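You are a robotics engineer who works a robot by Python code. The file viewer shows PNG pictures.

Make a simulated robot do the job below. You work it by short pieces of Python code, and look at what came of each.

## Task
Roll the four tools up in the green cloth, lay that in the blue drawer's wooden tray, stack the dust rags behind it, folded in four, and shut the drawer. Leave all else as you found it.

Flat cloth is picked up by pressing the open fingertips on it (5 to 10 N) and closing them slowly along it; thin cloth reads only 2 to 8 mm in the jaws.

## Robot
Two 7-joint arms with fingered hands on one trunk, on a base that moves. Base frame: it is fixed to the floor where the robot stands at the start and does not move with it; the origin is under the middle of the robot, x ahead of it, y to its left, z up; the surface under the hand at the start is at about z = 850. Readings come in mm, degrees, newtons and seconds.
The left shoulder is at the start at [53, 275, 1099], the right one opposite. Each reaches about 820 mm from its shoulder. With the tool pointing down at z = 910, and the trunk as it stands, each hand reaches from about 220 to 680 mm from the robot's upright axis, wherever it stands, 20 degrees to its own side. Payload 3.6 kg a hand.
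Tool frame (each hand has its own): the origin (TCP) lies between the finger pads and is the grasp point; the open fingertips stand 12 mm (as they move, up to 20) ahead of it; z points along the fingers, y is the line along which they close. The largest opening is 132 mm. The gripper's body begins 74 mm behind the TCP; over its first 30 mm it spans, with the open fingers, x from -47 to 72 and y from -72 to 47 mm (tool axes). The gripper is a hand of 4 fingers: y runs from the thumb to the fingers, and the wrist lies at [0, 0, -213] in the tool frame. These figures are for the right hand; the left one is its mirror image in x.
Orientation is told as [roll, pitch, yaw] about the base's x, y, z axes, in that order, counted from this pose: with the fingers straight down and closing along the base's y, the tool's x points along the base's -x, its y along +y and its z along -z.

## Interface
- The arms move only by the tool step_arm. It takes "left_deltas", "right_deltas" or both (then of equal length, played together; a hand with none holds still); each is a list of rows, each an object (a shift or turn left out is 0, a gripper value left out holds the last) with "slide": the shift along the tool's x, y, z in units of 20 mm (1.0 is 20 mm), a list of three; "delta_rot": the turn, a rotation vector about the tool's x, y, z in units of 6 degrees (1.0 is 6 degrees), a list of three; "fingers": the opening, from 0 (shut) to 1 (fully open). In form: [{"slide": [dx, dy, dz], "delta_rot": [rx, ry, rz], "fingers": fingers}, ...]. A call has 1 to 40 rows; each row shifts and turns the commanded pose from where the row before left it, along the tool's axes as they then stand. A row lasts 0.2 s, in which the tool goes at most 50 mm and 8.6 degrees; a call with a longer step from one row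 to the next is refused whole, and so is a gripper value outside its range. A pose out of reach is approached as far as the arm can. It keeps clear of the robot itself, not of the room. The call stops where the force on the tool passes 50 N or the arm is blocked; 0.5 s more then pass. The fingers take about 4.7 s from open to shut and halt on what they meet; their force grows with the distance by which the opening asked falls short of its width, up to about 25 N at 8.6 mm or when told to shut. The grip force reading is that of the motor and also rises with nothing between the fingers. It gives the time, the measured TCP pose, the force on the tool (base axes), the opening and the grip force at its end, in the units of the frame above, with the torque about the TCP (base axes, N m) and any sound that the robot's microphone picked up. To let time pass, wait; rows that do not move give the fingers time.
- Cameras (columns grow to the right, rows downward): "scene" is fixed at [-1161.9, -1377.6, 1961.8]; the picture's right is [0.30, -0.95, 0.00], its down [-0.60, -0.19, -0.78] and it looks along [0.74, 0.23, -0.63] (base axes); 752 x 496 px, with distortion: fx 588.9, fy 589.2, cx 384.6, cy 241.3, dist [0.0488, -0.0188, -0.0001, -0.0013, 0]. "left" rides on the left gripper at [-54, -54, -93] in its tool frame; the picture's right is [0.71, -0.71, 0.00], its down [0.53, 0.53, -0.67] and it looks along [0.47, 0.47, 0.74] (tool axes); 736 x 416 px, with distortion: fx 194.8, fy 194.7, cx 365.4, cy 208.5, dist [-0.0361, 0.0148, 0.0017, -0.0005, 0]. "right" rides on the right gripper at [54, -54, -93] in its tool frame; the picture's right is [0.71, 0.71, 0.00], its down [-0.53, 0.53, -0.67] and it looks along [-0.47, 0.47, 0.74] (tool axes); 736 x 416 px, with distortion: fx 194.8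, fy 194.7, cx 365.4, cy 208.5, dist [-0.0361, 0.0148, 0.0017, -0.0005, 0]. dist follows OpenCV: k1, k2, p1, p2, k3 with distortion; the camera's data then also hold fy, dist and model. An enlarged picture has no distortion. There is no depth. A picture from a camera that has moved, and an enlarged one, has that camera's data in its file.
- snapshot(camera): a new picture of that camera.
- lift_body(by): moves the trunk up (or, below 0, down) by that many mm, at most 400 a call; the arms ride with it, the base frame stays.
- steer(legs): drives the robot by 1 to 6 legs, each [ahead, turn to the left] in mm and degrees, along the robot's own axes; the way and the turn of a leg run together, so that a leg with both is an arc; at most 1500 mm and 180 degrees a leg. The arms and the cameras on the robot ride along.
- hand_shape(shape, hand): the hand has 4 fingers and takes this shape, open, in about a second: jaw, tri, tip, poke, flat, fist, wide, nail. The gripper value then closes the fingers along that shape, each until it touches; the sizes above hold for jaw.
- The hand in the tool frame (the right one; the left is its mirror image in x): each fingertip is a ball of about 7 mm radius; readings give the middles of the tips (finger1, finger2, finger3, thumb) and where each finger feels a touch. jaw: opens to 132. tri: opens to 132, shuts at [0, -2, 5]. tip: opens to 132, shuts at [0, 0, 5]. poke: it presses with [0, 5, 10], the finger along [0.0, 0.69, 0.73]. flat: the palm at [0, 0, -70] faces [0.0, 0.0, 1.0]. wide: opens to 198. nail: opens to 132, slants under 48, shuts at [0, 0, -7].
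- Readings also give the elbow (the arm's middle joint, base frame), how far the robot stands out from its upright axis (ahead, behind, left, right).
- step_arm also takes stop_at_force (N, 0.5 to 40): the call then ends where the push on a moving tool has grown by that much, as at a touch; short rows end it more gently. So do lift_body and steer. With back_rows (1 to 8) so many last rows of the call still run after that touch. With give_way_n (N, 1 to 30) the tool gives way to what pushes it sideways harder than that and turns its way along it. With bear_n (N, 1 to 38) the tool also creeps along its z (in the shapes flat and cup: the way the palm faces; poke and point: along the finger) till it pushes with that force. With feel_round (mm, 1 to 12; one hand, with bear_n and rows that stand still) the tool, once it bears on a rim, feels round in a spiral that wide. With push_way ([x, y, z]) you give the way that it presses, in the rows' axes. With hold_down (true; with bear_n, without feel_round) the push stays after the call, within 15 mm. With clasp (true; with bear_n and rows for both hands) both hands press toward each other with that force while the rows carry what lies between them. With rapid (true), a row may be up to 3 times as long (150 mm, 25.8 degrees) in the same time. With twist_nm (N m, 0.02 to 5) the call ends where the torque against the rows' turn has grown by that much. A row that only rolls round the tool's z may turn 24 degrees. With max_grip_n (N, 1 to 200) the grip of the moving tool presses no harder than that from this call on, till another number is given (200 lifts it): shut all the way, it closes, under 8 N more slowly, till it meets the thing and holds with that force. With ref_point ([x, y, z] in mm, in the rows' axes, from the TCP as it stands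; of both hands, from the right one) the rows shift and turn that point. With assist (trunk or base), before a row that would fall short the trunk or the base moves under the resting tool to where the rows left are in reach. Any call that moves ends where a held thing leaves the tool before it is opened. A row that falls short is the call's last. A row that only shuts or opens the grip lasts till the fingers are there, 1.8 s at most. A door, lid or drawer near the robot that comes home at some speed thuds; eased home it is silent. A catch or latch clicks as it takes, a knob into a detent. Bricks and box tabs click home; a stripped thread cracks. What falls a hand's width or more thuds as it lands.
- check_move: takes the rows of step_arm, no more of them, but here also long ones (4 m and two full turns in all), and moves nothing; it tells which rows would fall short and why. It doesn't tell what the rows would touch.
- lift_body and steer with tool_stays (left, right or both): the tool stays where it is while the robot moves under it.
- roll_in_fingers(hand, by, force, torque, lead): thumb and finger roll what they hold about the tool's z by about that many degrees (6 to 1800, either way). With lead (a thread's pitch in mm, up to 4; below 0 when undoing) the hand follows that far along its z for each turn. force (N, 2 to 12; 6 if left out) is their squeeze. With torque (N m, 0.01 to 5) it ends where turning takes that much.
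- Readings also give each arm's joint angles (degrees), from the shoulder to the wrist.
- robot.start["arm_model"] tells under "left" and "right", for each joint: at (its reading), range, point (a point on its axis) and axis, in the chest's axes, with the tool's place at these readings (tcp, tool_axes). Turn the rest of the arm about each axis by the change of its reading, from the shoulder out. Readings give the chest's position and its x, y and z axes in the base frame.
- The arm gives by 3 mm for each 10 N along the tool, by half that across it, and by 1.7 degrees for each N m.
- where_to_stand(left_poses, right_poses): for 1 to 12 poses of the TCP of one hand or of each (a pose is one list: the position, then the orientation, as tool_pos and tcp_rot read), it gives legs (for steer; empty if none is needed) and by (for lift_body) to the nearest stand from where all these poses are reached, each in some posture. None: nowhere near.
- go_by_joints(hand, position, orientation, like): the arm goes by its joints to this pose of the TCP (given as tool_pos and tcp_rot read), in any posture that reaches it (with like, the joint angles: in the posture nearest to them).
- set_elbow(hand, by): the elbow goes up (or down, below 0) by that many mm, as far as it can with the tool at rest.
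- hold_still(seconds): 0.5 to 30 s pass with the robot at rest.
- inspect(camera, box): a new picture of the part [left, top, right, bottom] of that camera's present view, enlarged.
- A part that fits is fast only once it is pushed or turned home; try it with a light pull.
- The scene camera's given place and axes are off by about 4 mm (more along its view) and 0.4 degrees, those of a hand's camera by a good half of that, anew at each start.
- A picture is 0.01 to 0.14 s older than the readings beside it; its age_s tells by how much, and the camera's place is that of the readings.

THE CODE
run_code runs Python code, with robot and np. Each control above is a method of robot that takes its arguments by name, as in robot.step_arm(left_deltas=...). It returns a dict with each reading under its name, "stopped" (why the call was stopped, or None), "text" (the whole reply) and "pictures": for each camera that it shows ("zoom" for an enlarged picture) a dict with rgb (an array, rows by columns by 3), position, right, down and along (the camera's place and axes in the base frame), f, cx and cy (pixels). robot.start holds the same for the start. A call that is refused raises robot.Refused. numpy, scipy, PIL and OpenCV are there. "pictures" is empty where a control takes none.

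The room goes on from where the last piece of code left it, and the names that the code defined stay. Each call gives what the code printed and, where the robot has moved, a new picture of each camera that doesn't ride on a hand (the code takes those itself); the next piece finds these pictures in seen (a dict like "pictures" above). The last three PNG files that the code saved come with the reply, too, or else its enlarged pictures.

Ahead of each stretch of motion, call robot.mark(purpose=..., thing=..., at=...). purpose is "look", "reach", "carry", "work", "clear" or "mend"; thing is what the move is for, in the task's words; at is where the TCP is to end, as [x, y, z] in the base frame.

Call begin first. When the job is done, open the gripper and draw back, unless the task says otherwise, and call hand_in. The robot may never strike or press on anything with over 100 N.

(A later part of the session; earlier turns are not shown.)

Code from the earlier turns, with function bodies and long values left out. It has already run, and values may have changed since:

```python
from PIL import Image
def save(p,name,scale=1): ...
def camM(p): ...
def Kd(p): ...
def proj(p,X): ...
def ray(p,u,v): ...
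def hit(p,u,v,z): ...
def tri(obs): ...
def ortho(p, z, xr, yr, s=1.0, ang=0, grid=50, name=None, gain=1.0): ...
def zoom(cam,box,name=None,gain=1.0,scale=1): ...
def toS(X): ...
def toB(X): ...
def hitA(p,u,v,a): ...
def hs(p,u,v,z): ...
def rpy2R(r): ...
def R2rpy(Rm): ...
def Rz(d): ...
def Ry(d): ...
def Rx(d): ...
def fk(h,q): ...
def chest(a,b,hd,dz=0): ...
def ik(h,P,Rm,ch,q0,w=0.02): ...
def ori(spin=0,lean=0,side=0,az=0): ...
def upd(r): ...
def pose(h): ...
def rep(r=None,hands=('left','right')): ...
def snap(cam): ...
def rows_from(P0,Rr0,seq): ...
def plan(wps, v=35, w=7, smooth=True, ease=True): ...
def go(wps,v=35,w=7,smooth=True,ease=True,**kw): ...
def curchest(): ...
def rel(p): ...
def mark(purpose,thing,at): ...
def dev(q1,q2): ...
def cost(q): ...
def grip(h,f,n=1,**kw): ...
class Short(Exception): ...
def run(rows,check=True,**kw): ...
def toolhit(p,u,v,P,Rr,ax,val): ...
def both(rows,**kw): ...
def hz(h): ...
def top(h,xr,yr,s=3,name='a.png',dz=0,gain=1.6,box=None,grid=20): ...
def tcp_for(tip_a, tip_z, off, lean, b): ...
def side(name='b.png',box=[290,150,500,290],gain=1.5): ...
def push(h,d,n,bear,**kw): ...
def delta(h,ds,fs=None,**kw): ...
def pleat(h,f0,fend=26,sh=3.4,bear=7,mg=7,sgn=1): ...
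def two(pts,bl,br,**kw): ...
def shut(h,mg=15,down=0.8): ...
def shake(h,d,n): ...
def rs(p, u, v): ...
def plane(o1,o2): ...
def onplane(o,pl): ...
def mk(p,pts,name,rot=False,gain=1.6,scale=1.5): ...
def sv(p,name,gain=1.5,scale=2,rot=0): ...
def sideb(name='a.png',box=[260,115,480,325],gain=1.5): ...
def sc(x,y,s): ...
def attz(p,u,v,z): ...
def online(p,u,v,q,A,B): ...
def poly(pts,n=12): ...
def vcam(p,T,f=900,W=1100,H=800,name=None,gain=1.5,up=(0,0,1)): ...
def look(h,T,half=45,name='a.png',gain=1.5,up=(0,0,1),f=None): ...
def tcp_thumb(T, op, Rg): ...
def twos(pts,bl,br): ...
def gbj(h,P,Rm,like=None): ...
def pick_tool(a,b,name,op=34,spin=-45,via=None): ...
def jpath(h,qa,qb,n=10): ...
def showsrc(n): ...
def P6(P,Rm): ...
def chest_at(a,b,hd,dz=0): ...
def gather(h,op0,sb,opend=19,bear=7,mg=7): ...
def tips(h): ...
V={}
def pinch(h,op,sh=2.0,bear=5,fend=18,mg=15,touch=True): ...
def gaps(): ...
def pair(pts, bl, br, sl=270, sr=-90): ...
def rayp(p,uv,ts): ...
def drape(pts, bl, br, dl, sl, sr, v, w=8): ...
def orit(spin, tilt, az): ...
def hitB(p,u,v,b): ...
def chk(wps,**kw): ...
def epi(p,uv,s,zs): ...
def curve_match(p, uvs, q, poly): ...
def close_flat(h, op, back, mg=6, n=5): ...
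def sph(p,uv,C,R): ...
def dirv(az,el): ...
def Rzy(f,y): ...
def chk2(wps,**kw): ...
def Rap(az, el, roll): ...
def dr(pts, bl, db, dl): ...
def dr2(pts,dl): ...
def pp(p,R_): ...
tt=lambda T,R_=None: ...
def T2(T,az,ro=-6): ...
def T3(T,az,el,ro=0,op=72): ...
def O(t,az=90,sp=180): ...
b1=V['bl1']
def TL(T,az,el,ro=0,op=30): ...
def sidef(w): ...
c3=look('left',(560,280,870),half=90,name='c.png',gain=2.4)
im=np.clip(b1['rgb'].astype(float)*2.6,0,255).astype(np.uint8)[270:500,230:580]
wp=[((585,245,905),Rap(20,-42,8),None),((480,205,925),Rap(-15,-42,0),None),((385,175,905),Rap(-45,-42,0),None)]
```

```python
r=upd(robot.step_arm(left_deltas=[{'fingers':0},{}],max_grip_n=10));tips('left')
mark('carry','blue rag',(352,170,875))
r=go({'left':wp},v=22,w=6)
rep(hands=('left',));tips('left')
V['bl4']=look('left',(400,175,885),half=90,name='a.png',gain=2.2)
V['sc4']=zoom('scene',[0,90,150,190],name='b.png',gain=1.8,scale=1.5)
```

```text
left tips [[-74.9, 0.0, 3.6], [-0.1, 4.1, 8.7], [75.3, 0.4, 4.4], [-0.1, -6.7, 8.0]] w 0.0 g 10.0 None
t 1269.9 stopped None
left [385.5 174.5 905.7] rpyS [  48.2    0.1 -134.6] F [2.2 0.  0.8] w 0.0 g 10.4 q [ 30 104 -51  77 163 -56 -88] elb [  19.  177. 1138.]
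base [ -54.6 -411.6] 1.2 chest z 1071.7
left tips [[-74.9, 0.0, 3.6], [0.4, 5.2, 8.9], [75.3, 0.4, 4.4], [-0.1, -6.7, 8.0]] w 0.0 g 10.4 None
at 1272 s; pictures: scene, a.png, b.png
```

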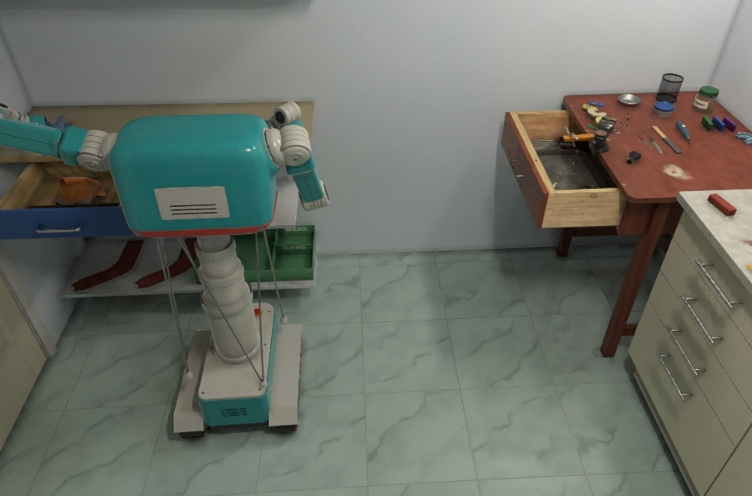

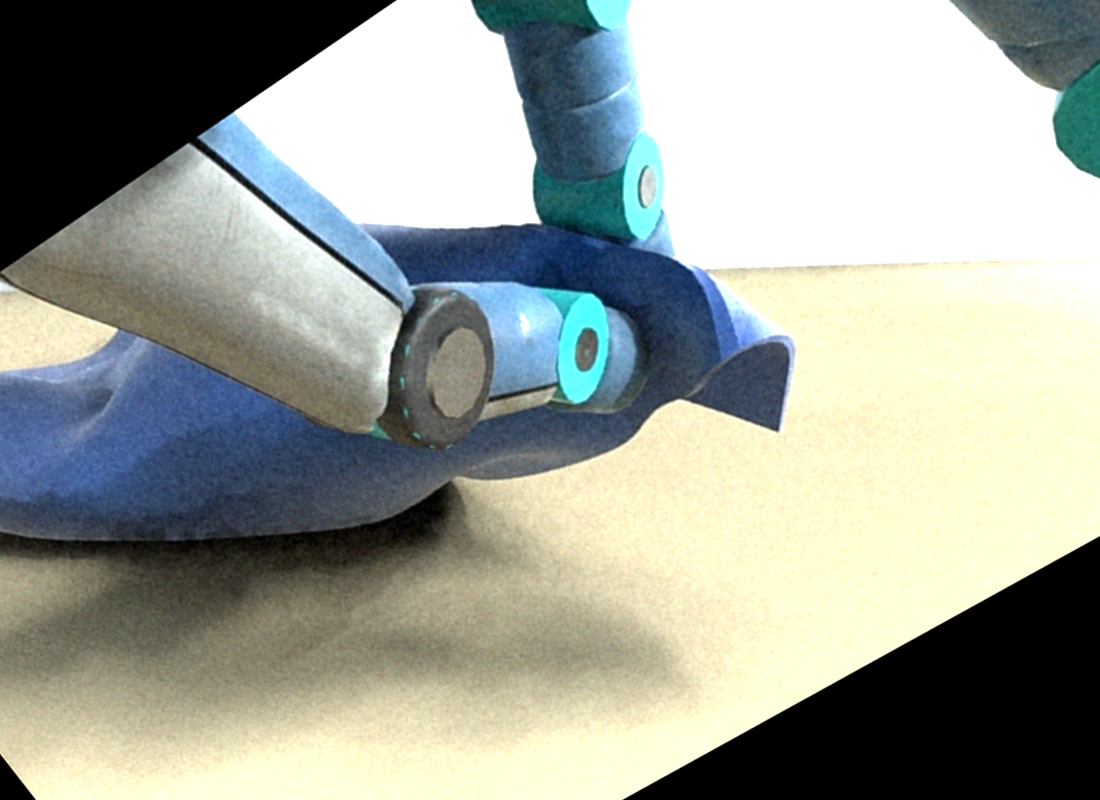

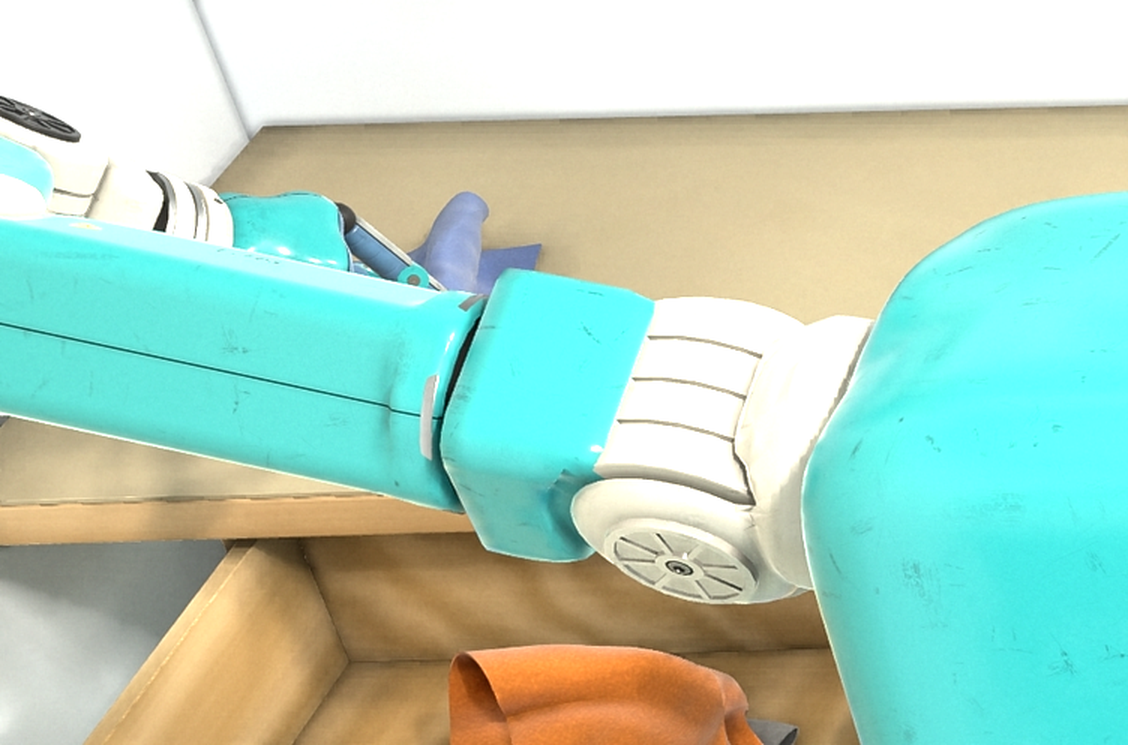

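```python
V['br2']=look('right',(385,160,890),half=22,name='a.png',gain=1.8)
p=V['bl4'];c,rr=ray(p,780,431)
for t in (100,110,120,130,140): print(t,toS(c+t*rr).round())
P,Rr=pose('left');print(toS(P+Rr@np.array([0,0,8])).round())
```

```text
100 [354. 161. 895.]
110 [362. 156. 891.]
120 [370. 151. 888.]
130 [378. 146. 885.]
140 [386. 142. 882.]
[390. 170. 900.]
at 1273 s; pictures: a.png
```

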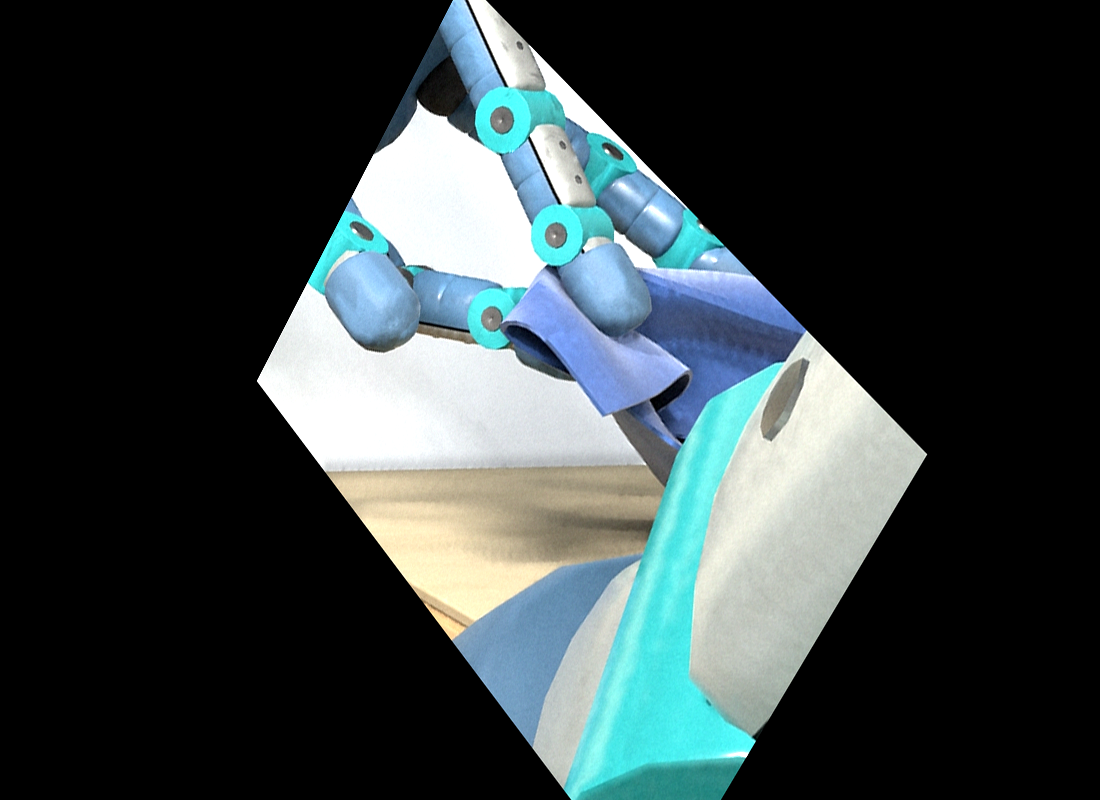

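```python
pr=V['br2']
for n,(a,b) in {'B':((604,415),(780,431)),'A':((503,325),(788,338)),'C1':((690,378),(680,400))}.items():
    X,e=tri([(pr,*a),(V['bl4'],*b)]);print(n,toS(X).round(),np.round(e,1))
for az in (-45,-55,-65):
  for b_ in (175,140,100):
    print(az,b_,chk2({'left':[((335,b_,876),Rap(az,-42,0),None)]},v=15,w=5))
```

```text
B [391. 140. 884.] [4.1 4.1]
A [372. 150. 904.] [3.2 3.2]
C1 [411. 149. 888.] [7.8 7.8]
-45 175 (5, 'every row is in reach')
-45 140 (6, 'every row is in reach')
-45 100 (8, 'every row is in reach')
-55 175 (5, 'every row is in reach')
-55 140 (6, 'every row is in reach')
-55 100 (8, 'every row is in reach')
-65 175 (6, 'every row is in reach')
-65 140 (6, 'every row is in reach')
-65 100 (8, 'every row is in reach')
at 1273 s; pictures: scene
```

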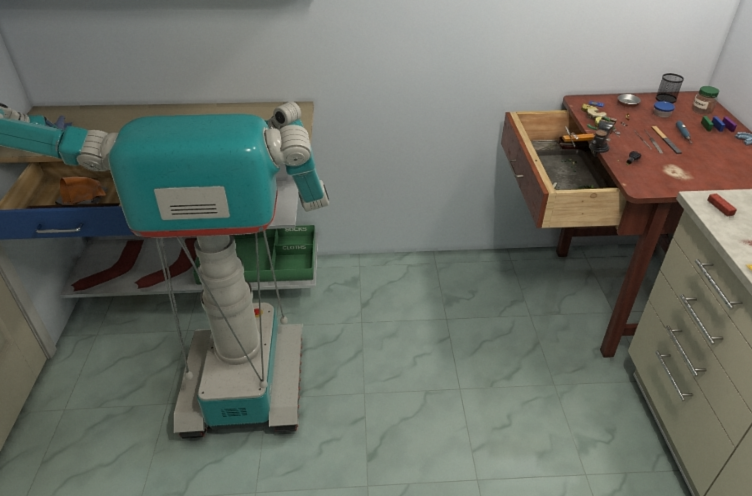

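```python
RS=Rap(-60,-42,12)
r=go({'left':[((345,150,890),Rap(-55,-42,8),None),((332,140,874),RS,None)]},v=12,w=5,stop_at_force=5)
rep(hands=('left',))
mark('clear','blue rag',(300,160,868))
r=go({'left':[((332,140,874),RS,16),((330,141,873),RS,30),((316,158,870),RS,32),((292,172,872),Rap(-52,-42,10),32)]},v=[3,3,7,9],w=4,stop_at_force=5)
rep(hands=('left',));tips('left')
V['bl5']=look('left',(340,130,860),half=80,name='a.png',gain=2.2)
V['br5']=look('right',(340,130,860),half=16,name='b.png',gain=1.8)
```

```text
t 1276.5 stopped None
left [331.4 139.9 873.7] rpyS [  47.2    8.6 -158.3] F [ 2.5 -0.4  1.3] w 0.0 g 9.9 q [  13  104  -38   82  163  -64 -113] elb [   7.  178. 1133.]
base [ -54.6 -411.6] 1.2 chest z 1071.7
t 1279.9 stopped None
left [292.1 171.8 871.4] rpyS [  47.5    7.6 -148.7] F [ 2.1 -0.4  0.8] w 32.8 g 0.2 q [ -44  100   19   82  162  -60 -109] elb [ -45.  179. 1130.]
base [ -54.6 -411.6] 1.2 chest z 1071.7
left tips [[-95.9, 0.2, -8.6], [0.4, 23.0, 4.9], [96.6, -0.4, -9.1], [0.5, -23.2, 4.8]] w 32.8 g 0.2 None
at 1280 s; pictures: scene, a.png, b.png
```

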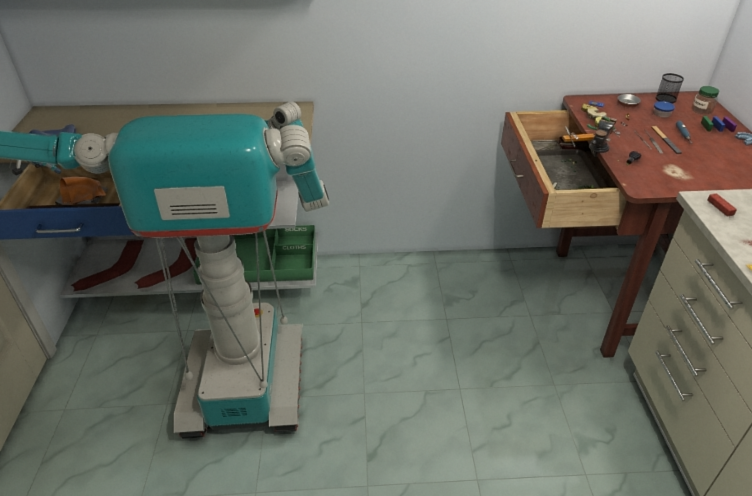

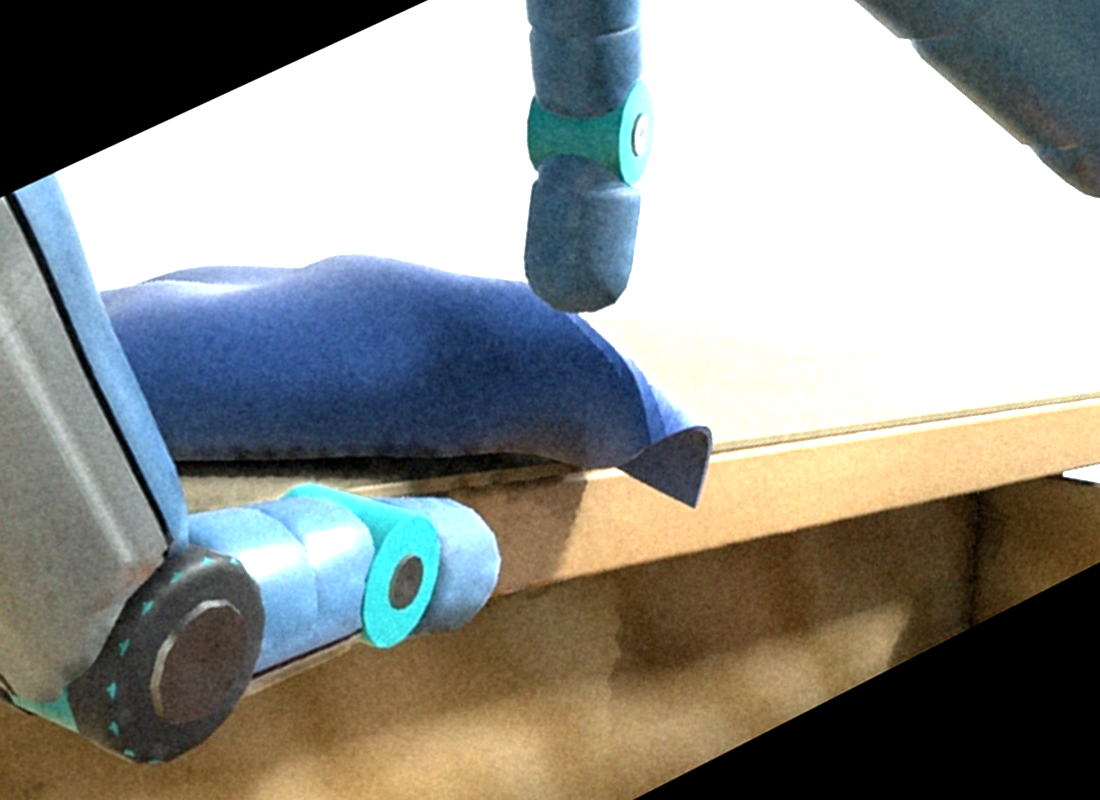

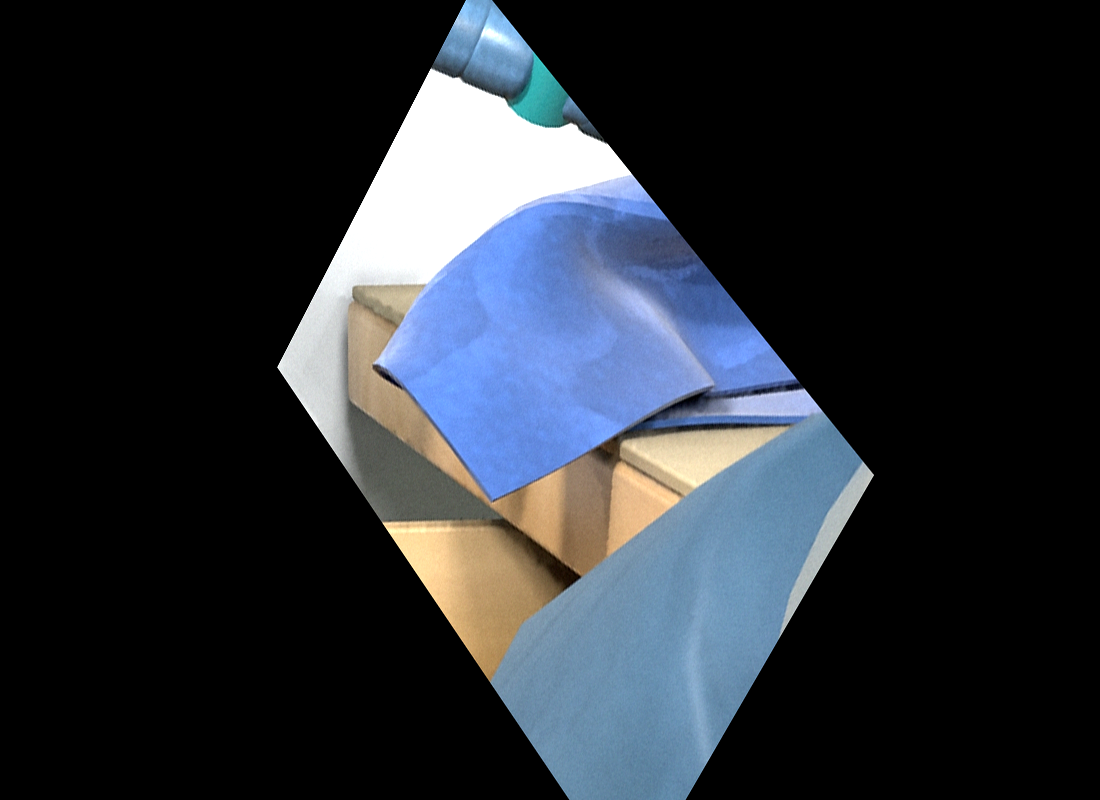

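```python
pr=V['br5'];pl=V['bl5']
for n,(a,b) in {'B':((493,500),(695,507)),'A':((376,367),(705,428))}.items():
    X,e=tri([(pr,*a),(pl,*b)]);print(n,toS(X).round(1),np.round(e,1))
print('C1',hs(pr,712,388,858),hitB(pr,712,388,125),'edge',hitA(pr,620,445,346),hitA(pl,600,470,343),hitA(pl,900,425,343))
print(toS(pl['position']))
```

```text
B [326.  107.4 843.6] [4.6 4.6]
A [311.  118.9 862.2] [4.4 4.4]
C1 [371.8 163.7 858. ] [363.8 125.  861.9] edge [346.  105.1 855.8] [343.  115.8 844.1] [343.   19.9 843.7]
[189.3 231.5 887.9]
at 1280 s; pictures: none, as the robot has not moved
```

```python
wp=[((268,140,872),Rap(-10,-40,3),32),TL((280,85,842),45,-36,-5,32),TL((300,100,831),50,-36,-5,32)]
print(chk2({'left':wp},v=15,w=7))
print(chk2({'left':wp+[TL((328,122,832),50,-36,-5,32),TL((332,112,855),50,-36,-5,32)]},v=15,w=7))
print(robot.check_move(**plan({'left':wp},v=15,w=7))['text'])
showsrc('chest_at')
```

```text
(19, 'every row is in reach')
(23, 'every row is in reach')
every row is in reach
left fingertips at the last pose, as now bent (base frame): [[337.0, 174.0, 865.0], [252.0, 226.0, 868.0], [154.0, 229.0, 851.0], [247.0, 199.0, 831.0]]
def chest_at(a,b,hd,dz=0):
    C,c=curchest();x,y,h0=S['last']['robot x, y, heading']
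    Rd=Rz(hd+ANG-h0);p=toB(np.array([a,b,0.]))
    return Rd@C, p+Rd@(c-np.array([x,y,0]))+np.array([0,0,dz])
at 1280 s; pictures: scene
```

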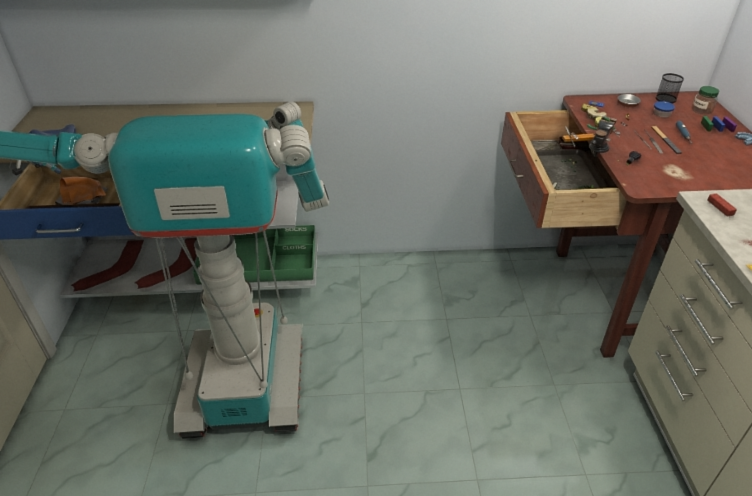

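```python
mark('reach','blue rag',TL((332,112,855),50,-36,-5,32)[0])
r=go({'left':wp},v=15,w=7,stop_at_force=6)
rep(hands=('left',));tips('left')
V['bl6']=look('left',(325,112,848),half=55,name='a.png',gain=2.2)
V['br6']=look('right',(330,120,850),half=16,name='b.png',gain=1.8)
```

```text
t 1285.1 stopped None
left [305.5 108.9 853. ] rpyS [ 53.7  -4.2 -37. ] F [ 2.  -0.3  0.8] w 32.8 g 0.0 q [-57 131  24 136  27 -76 148] elb [  89.  125. 1206.]
base [ -54.6 -411.6] 1.2 chest z 1072.5
left tips [[-95.9, 0.2, -8.6], [0.4, 23.0, 4.9], [96.6, -0.4, -9.1], [0.5, -23.2, 4.8]] w 32.8 g 0.0 None
at 1285 s; pictures: scene, a.png, b.png
```

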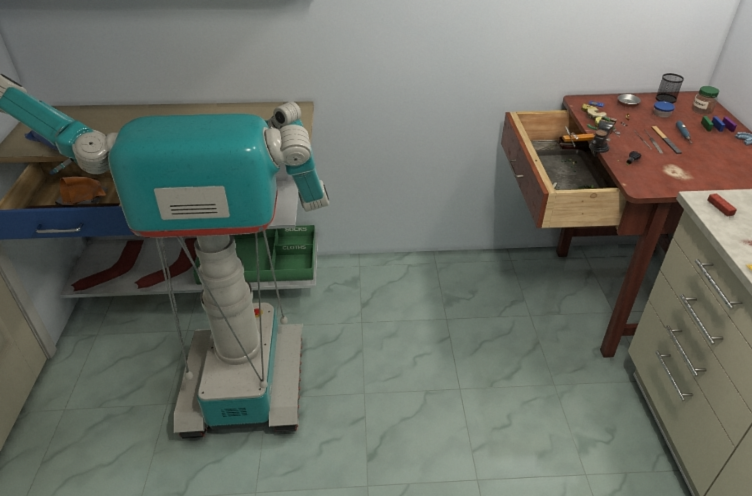

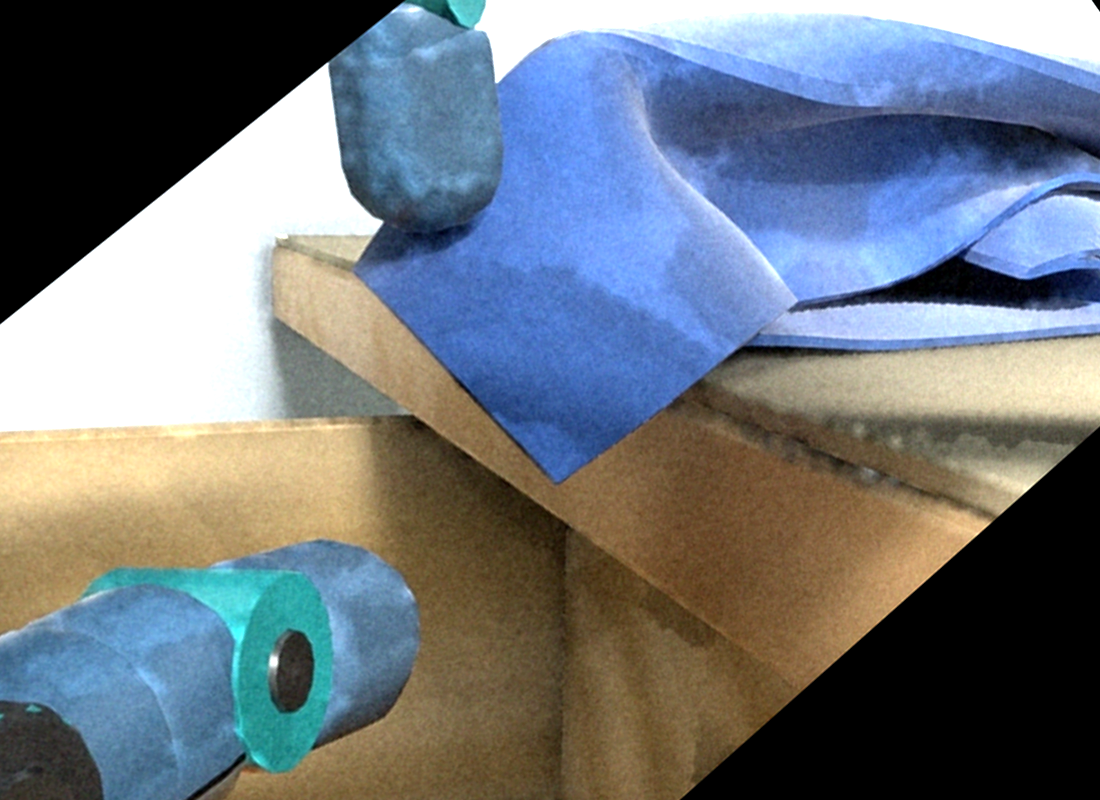

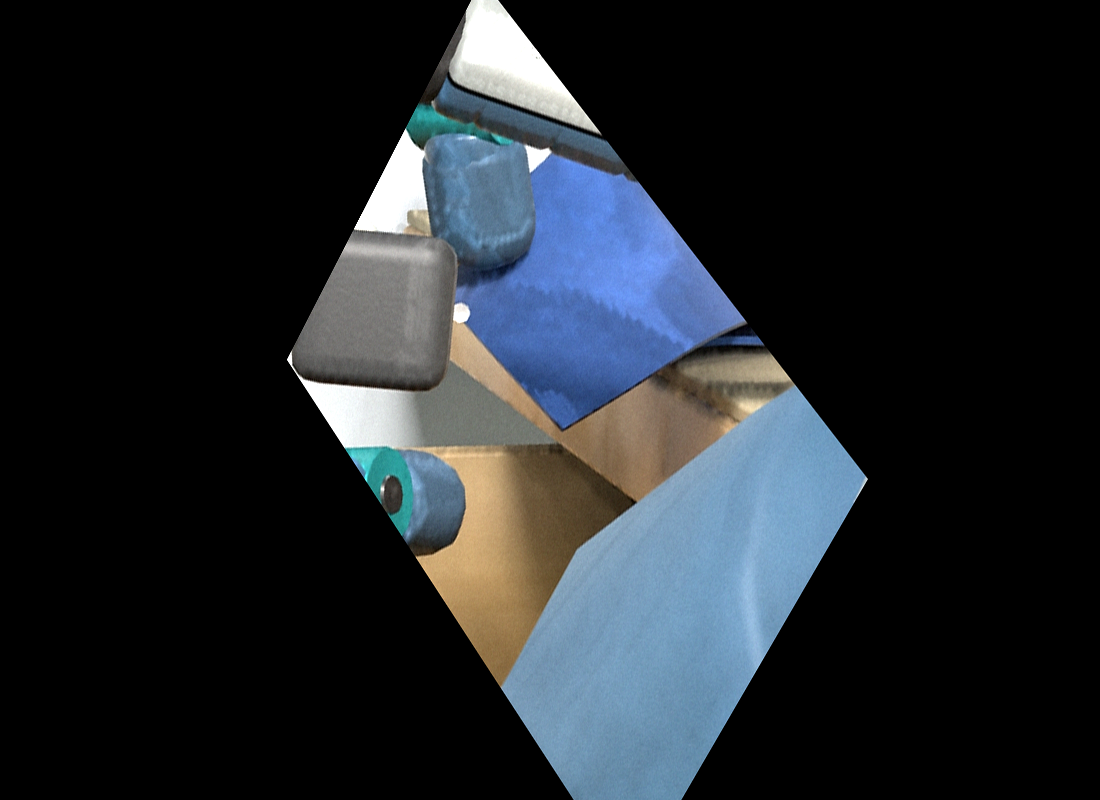

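```python
p6=V['bl6']
for n,(a,b) in {'B':((557,484),(695,507)),'A':((355,270),(705,428))}.items():
    X,e=tri([(p6,*a),(V['bl5'],*b)]);print(n,toS(X).round(1),np.round(e,1))
print('C1',hitB(p6,797,303,115),hitB(p6,797,303,125))
w1=[TL((312,112,832),50,-28,-4,48),TL((329,121,835),50,-24,-4,48),TL((331,114,848),50,-24,-4,48)]
for w in w1: print(np.round(w[0]),sidef(w),(np.array(w[0])+toS(w[1]@np.array([0,31,5]))).round())
print(chk2({'left':w1},v=8,w=4))
```

```text
B [323.9 107.8 840.3] [0.8 0.8]
A [308.6 119.8 859.1] [0.7 0.7]
C1 [351.9 115.  855.8] [357.4 125.  854.7]
[317. 122. 861.] ([array([236., 174., 860.]), array([387.,  56., 872.])], 'cam', array([294.,   4., 861.]), 'knuckle', array([283.,  75., 833.])) [328. 138. 886.]
[333. 129. 865.] ([array([252., 182., 863.]), array([402.,  63., 875.])], 'cam', array([310.,  11., 857.]), 'knuckle', array([300.,  84., 833.])) [342. 144. 891.]
[335. 122. 878.] ([array([254., 175., 876.]), array([404.,  56., 888.])], 'cam', array([312.,   4., 870.]), 'knuckle', array([302.,  77., 846.])) [344. 137. 904.]
(8, 'every row is in reach')
at 1285 s; pictures: scene
```

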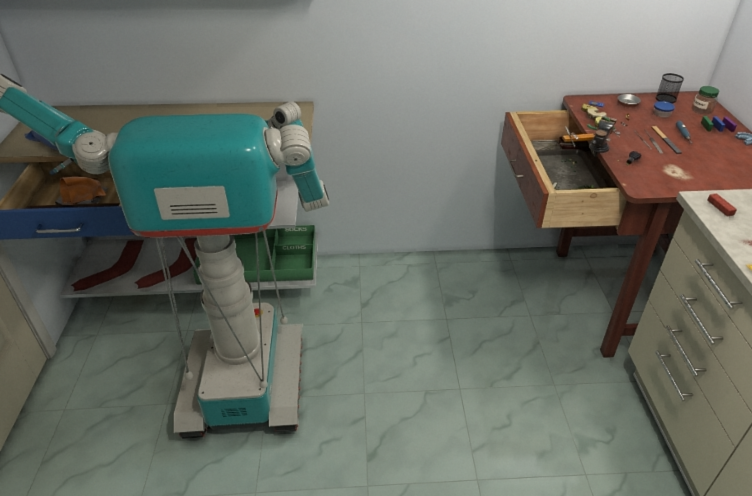

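```python
w1=[TL((311,112,832),50,-28,-4,48),TL((328,122,835),50,-24,-4,48),TL((329,118,841),50,-24,-4,48),TL((330,111,848),50,-24,-4,48)]
r=go({'left':w1},v=6,w=3,stop_at_force=4)
rep(hands=('left',));tips('left')
V['bl7']=look('left',(330,112,855),half=55,name='a.png',gain=2.2)
V['br7']=look('right',(330,120,860),half=16,name='b.png',gain=1.8)
```

```text
t 1287.8 stopped None
left [333.  119.1 877.5] rpyS [ 66.   -3.6 -38.5] F [ 2.  -0.2  0.7] w 48.2 g 0.0 q [-61 138  26 133  22 -85 153] elb [ 120.  106. 1206.]
base [ -54.7 -411.7] 1.2 chest z 1072.5
left tips [[-95.9, 0.2, -8.6], [-0.1, 30.2, 4.2], [96.6, -0.4, -9.1], [0.0, -30.8, 4.6]] w 48.2 g 0.0 None
at 1288 s; pictures: scene, a.png, b.png
```

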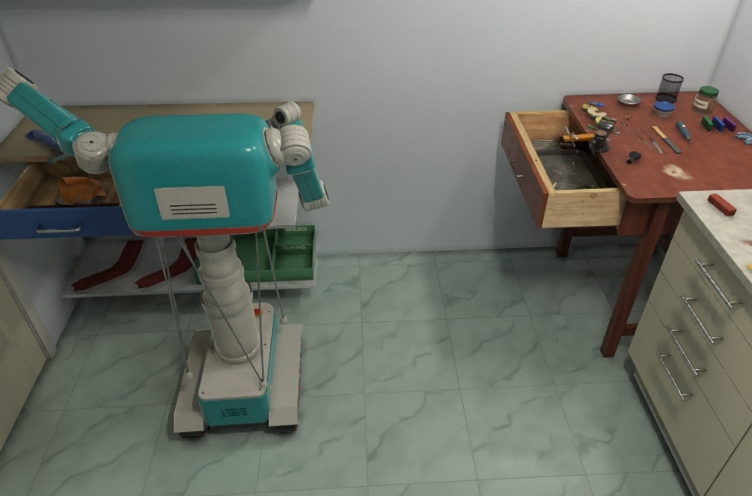

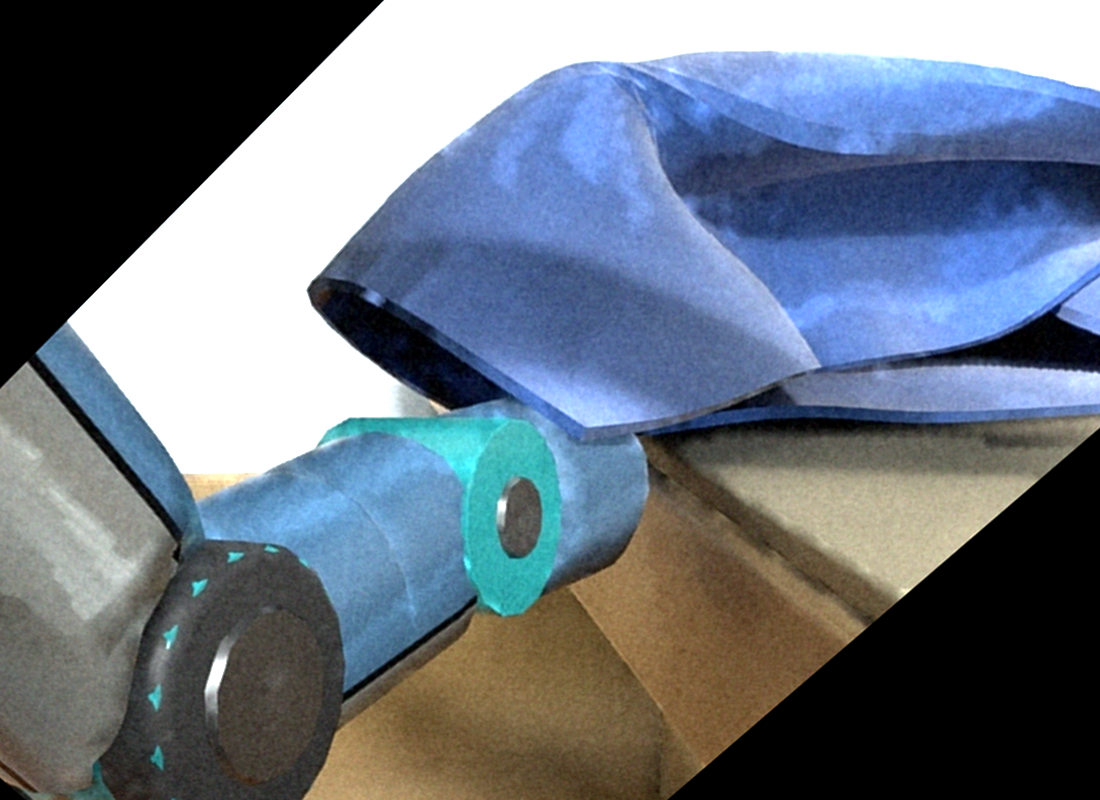

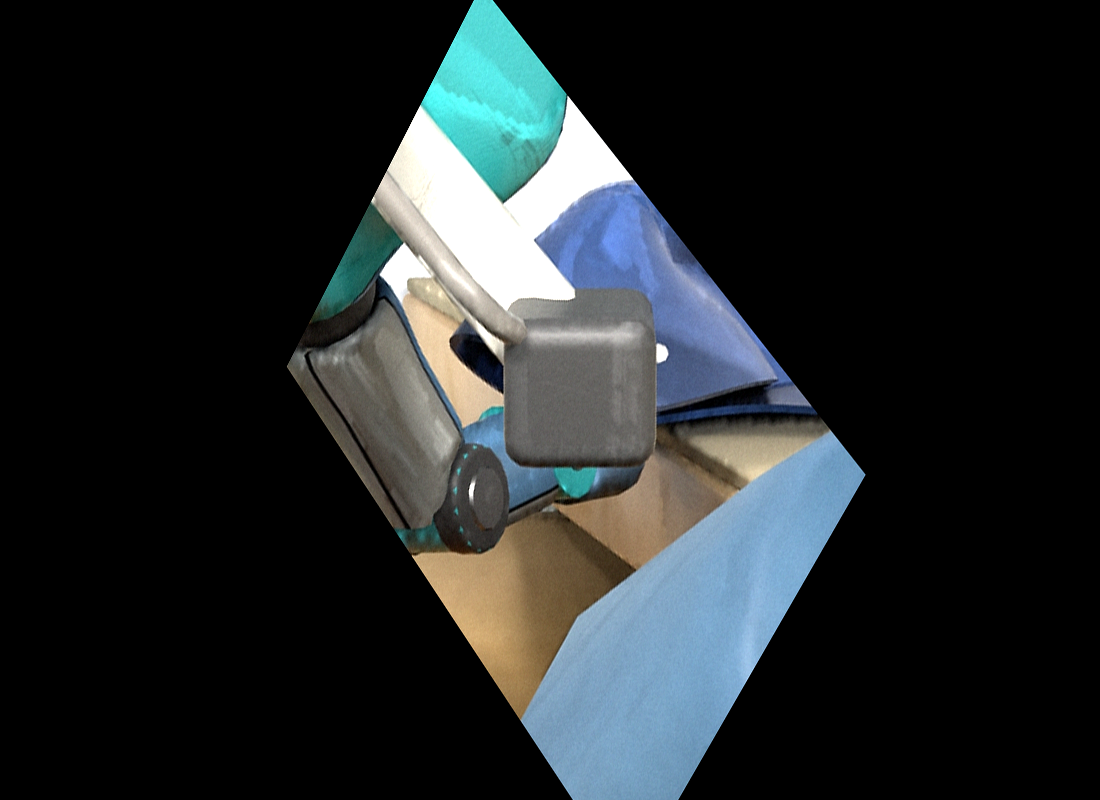

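```python
print([hitB(V['bl7'],583,437,b_).round() for b_ in (96,100,104)])
print(chk2({'left':[((326,111,859),None,None)]},v=5))
r=close_flat('left',48,(-7,-8,-18),mg=8,n=7)
r=upd(robot.step_arm(left_deltas=[{'fingers':0},{}],max_grip_n=10));tips('left')
rep(hands=('left',))
V['bl8']=look('left',(330,112,857),half=55,name='a.png',gain=2.2)
```

```text
[array([329.,  96., 855.]), array([330., 100., 854.]), array([331., 104., 853.])]
(6, 'every row is in reach')
left tips [[-94.4, 0.3, -8.0], [0.1, 6.3, 7.5], [92.4, 0.0, -6.4], [0.1, -5.3, 6.3]] w 0.0 g 0.1 None
left tips [[-81.4, -0.4, 1.7], [0.3, 3.1, 8.3], [82.4, 0.2, 1.1], [0.1, -5.0, 6.3]] w 0.0 g 10.1 None
t 1291.2 stopped None
left [326.6 110.9 859. ] rpyS [ 66.   -3.5 -38.5] F [ 1.9 -0.2  0.9] w 0.0 g 10.1 q [-67 141  27 132  21 -87 158] elb [ 139.   97. 1195.]
base [ -54.7 -411.7] 1.2 chest z 1072.5
at 1292 s; pictures: scene, a.png
```

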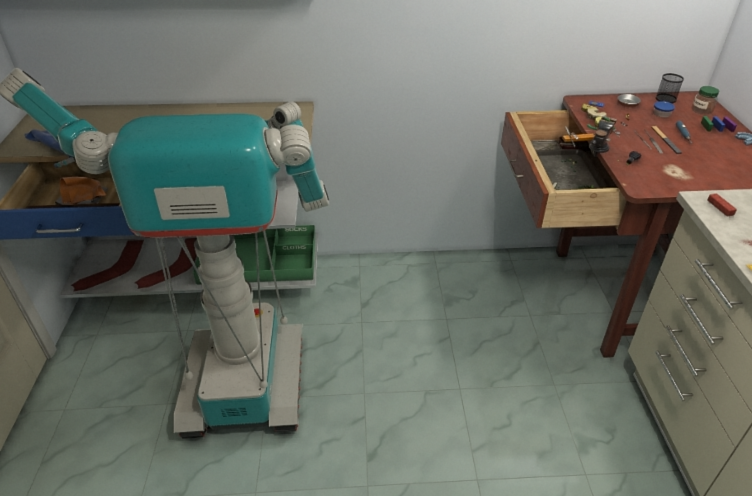

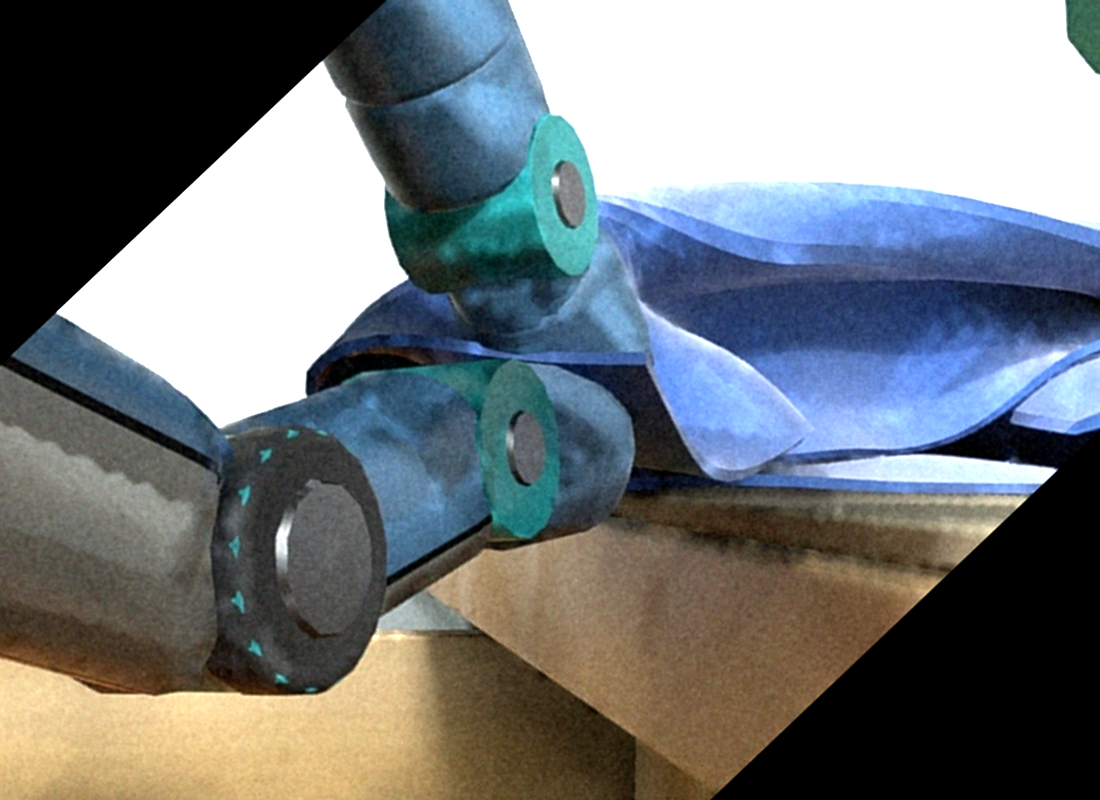

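```python
RH=orit(270,32,0)
for wp in ([((345,110,900),Rap(45,-30,-3),None),((400,60,1000),Rap(25,-42,0),None),((450,-120,1130),Rap(8,-52,0),None),((468,-325,1220),RH,None)],
           [((345,120,900),Rap(35,-36,-3),None),((380,150,1000),Rap(0,-50,0),None),((440,-50,1130),Rap(0,-55,0),None),((468,-325,1220),RH,None)],
           [((345,120,900),Rap(35,-36,-3),None),((380,150,1000),Rap(0,-50,0),None)]):
    print(chk2({'left':wp},v=30,w=7))
ch=curchest()
for P_,R_ in [((380,150,1000),Rap(0,-50,0)),((400,100,1050),Rap(0,-55,0)),((468,-325,1220),RH)]:
    for q0 in ([75,90,-70,110,90,-70,20],[-50,110,25,110,90,-70,20]):
        q,e,el=ik('left',toB(np.array(P_,float)),R_,ch,np.array(q0,float));print(P_,q.round(),round(e,1),el.round())
```

```text
(22, 'left hand would fall short: row 16, 17, 18, 19, 20, 21, 22 (row 16: joint 2 at its end (1 is at the shoulder); short by 21.0 mm and 1.0 degrees; another posture of the arm reaches the last pose; with assist the robot looks for a place from which the rows are in reach)')
(28, 'left hand would fall short: row 22, 23, 24, 25, 26, 27, 28 (row 22: joint 2 at its end (1 is at the shoulder); short by 15.0 mm and 0.0 degrees; another posture of the arm reaches the last pose; with assist the robot looks for a place from which the rows are in reach)')
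(10, 'every row is in reach')
(380, 150, 1000) [ 77. 120. -78. 112. 102. -42.  11.] 0.0 [ -44.  159. 1195.]
(380, 150, 1000) [-34.  97.  45. 107.  92. -56.  14.] 0.0 [ -43.  179. 1130.]
(400, 100, 1050) [ 80. 112. -66. 110. 100. -61.  21.] 0.0 [  -3.  163. 1191.]
(400, 100, 1050) [-30. 110.  46. 104. 100. -63.  20.] 0.0 [  -2.  163. 1183.]
(468, -325, 1220) [125.  41. -69.  77.  92. -97.  62.] 0.0 [ 240.  -86. 1285.]
(468, -325, 1220) [-46. 144.  90. 105. 102. -59.  61.] 120.6 [ 120.   52. 1277.]
at 1292 s; pictures: scene
```

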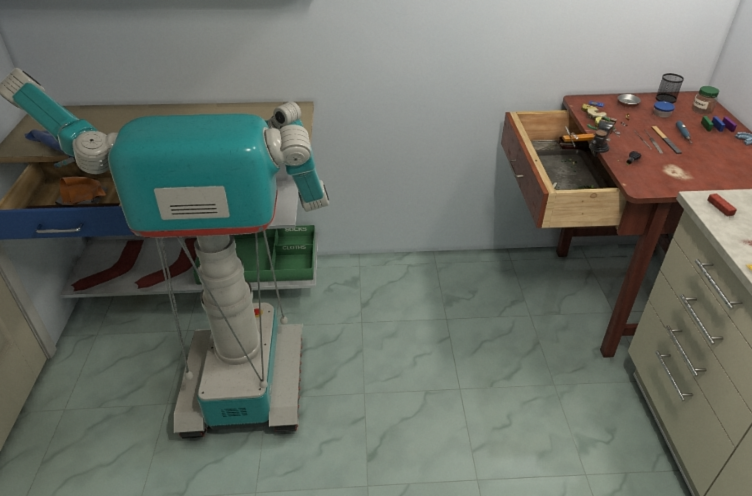

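```python
Cc,cc=ch
qa=np.array([-30,110,46,104,100,-63,20.]);qb=np.array([125,41,-69,77,92,-97,62.])
for t in np.linspace(0,1,9):
    q=qa+(qb-qa)*t;p,Rq,pts=fk('left',q)
    print(round(t,2),'tcp',toS(Cc@p+cc).round(),'z',toS((Cc@Rq)[:,2]).round(2),'elb',toS(Cc@pts[3]+cc).round(),'wr',toS(Cc@pts[5]+cc).round())
```

```text
0.0 tcp [ 401.   96. 1052.] z [ 0.6 -0.  -0.8] elb [  -0.  162. 1186.] wr [ 279.   96. 1227.]
0.12 tcp [ 396.  134. 1057.] z [ 0.6 -0.  -0.8] elb [ -11.  176. 1144.] wr [ 265.  142. 1225.]
0.25 tcp [ 411.  133. 1044.] z [ 0.6 -0.1 -0.8] elb [  10.  182. 1099.] wr [ 278.  164. 1207.]
0.38 tcp [ 446.   91. 1033.] z [ 0.6 -0.3 -0.8] elb [  59.  175. 1066.] wr [ 318.  152. 1192.]
0.5 tcp [ 485.   13. 1041.] z [ 0.5 -0.4 -0.7] elb [ 125.  151. 1058.] wr [ 373.  100. 1199.]
0.62 tcp [ 512.  -85. 1070.] z [ 0.4 -0.5 -0.8] elb [ 193.  110. 1082.] wr [ 419.   13. 1234.]
0.75 tcp [ 516. -185. 1114.] z [ 0.4 -0.4 -0.8] elb [ 242.   52. 1136.] wr [ 435.  -98. 1291.]
0.88 tcp [ 498. -270. 1166.] z [ 0.4 -0.2 -0.9] elb [ 261.  -16. 1209.] wr [ 411. -218. 1353.]
1.0 tcp [ 465. -331. 1224.] z [ 0.5 -0.  -0.8] elb [ 239.  -88. 1287.] wr [ 350. -330. 1403.]
at 1292 s; pictures: none, as the robot has not moved
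```

```python
for P_ in [(430,-200,1120),(420,-150,1110)]:
    qb,e,el=ik('left',toB(np.array(P_,float)),Rap(0,-55,0),ch,np.array([100,65,-65,105,92,-90,45.]));print(P_,qb.round(),e)
    for t in np.linspace(0,1,7):
        q=qa+(qb-qa)*t;p,Rq,pts=fk('left',q)
        print(round(t,2),'tcp',toS(Cc@p+cc).round(),'elb',toS(Cc@pts[3]+cc).round(),'wr',toS(Cc@pts[5]+cc).round())
```

```text
(430, -200, 1120) [105.  67. -62. 114.  86. -92.  70.] 0.005181879219927539
0.0 tcp [ 401.   96. 1052.] elb [  -0.  162. 1186.] wr [ 279.   96. 1227.]
0.17 tcp [ 392.  105. 1049.] elb [  -7.  174. 1151.] wr [ 267.  112. 1221.]
0.33 tcp [ 403.   78. 1037.] elb [  17.  180. 1115.] wr [ 280.  102. 1210.]
0.5 tcp [ 424.   17. 1036.] elb [  67.  173. 1096.] wr [ 308.   60. 1209.]
0.67 tcp [ 441.  -62. 1052.] elb [ 128.  150. 1105.] wr [ 333.  -13. 1228.]
0.83 tcp [ 442. -141. 1081.] elb [ 181.  111. 1148.] wr [ 335. -106. 1262.]
1.0 tcp [ 430. -200. 1120.] elb [ 208.   60. 1216.] wr [ 308. -200. 1294.]
(420, -150, 1110) [101.  77. -61. 118.  87. -89.  65.] 0.005148251031443612
0.0 tcp [ 401.   96. 1052.] elb [  -0.  162. 1186.] wr [ 279.   96. 1227.]
0.17 tcp [ 392.   99. 1051.] elb [  -5.  172. 1159.] wr [ 268.  104. 1224.]
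0.33 tcp [ 398.   75. 1044.] elb [  13.  178. 1131.] wr [ 276.   92. 1217.]
0.5 tcp [ 413.   26. 1043.] elb [  51.  175. 1115.] wr [ 295.   57. 1217.]
0.67 tcp [ 425.  -37. 1055.] elb [  99.  161. 1121.] wr [ 312.   -1. 1231.]
0.83 tcp [ 428. -100. 1078.] elb [ 144.  135. 1152.] wr [ 316.  -74. 1257.]
1.0 tcp [ 420. -150. 1110.] elb [ 172.   98. 1206.] wr [ 298. -150. 1284.]
at 1292 s; pictures: none, as the robot has not moved
```

```python
mark('carry','blue rag',(468,-325,1220))
r=go({'left':[((345,118,900),Rap(38,-34,-3),None),((385,115,980),Rap(12,-48,0),None),((400,100,1050),Rap(0,-55,0),None)]},v=22,w=6)
rep(hands=('left',));tips('left')
r=gbj('left',(430,-200,1120),Rap(0,-55,0),like=[105,67,-62,114,86,-92,70])
rep(hands=('left',));tips('left')
wp=[((468,-325,1222),RH,None)]
print(chk2({'left':wp},v=25,w=6))
r=go({'left':wp},v=25,w=6)
rep();tips('left')
V['b9r']=look('right',(470,-325,1040),half=100,name='a.png',gain=1.6)
V['b9l']=look('left',(470,-325,1050),half=80,name='b.png',gain=2.0,up=(1,0,0))
V['b9s']=zoom('scene',[130,0,330,130],name='c.png',gain=1.5,scale=1.5)
```

```text
t 1295.0 stopped None
left [ 399.6  100.7 1050.7] rpyS [ 35.1  -0.3 -90. ] F [2.1 0.1 0.9] w 0.0 g 9.8 q [-22 109  39 104 100 -64  20] elb [  -2.  164. 1180.]
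base [ -54.6 -411.6] 1.2 chest z 1072.4
left tips [[-80.2, -0.6, 2.5], [-0.6, 2.3, 8.5], [75.2, 0.2, 4.3], [0.2, -5.7, 7.4]] w 0.0 g 9.8 None
t 1299.9 stopped None
left [ 430.3 -200.  1119.9] rpyS [ 34.9  -0.3 -90.2] F [ 1.9 -0.1  0.8] w 0.0 g 9.9 q [104  67 -60 114  86 -93  69] elb [ 211.   60. 1211.]
base [ -54.7 -411.7] 1.2 chest z 1072.6
left tips [[-80.5, 0.0, 2.2], [-0.6, 2.3, 8.5], [75.2, 0.2, 4.3], [0.2, -5.7, 7.4]] w 0.0 g 9.9 None
(8, 'every row is in reach')
t 1302.7 stopped None
left [ 467.8 -326.1 1221.8] rpyS [ 32.    0.1 -90. ] F [1.8 0.3 1. ] w 0.0 g 10.0 q [ 121   39  -62   76   87 -102   62] elb [ 252.  -91. 1270.]
right [ 319.  -532.1  904.6] rpyS [ 44.8   0.2 -35.1] F [-1.   0.6  2.5] w 43.9 g 0.0 q [  25   10   -5  144   44 -115   -4] elb [ 133. -727.  795.]
base [ -54.7 -411.7] 1.2 chest z 1072.6
left tips [[-81.9, -0.2, 1.5], [0.1, 2.8, 9.0], [75.2, 0.2, 4.3], [0.2, -5.7, 7.4]] w 0.0 g 10.0 None
at 1306 s; pictures: scene, a.png, b.png, c.png
```

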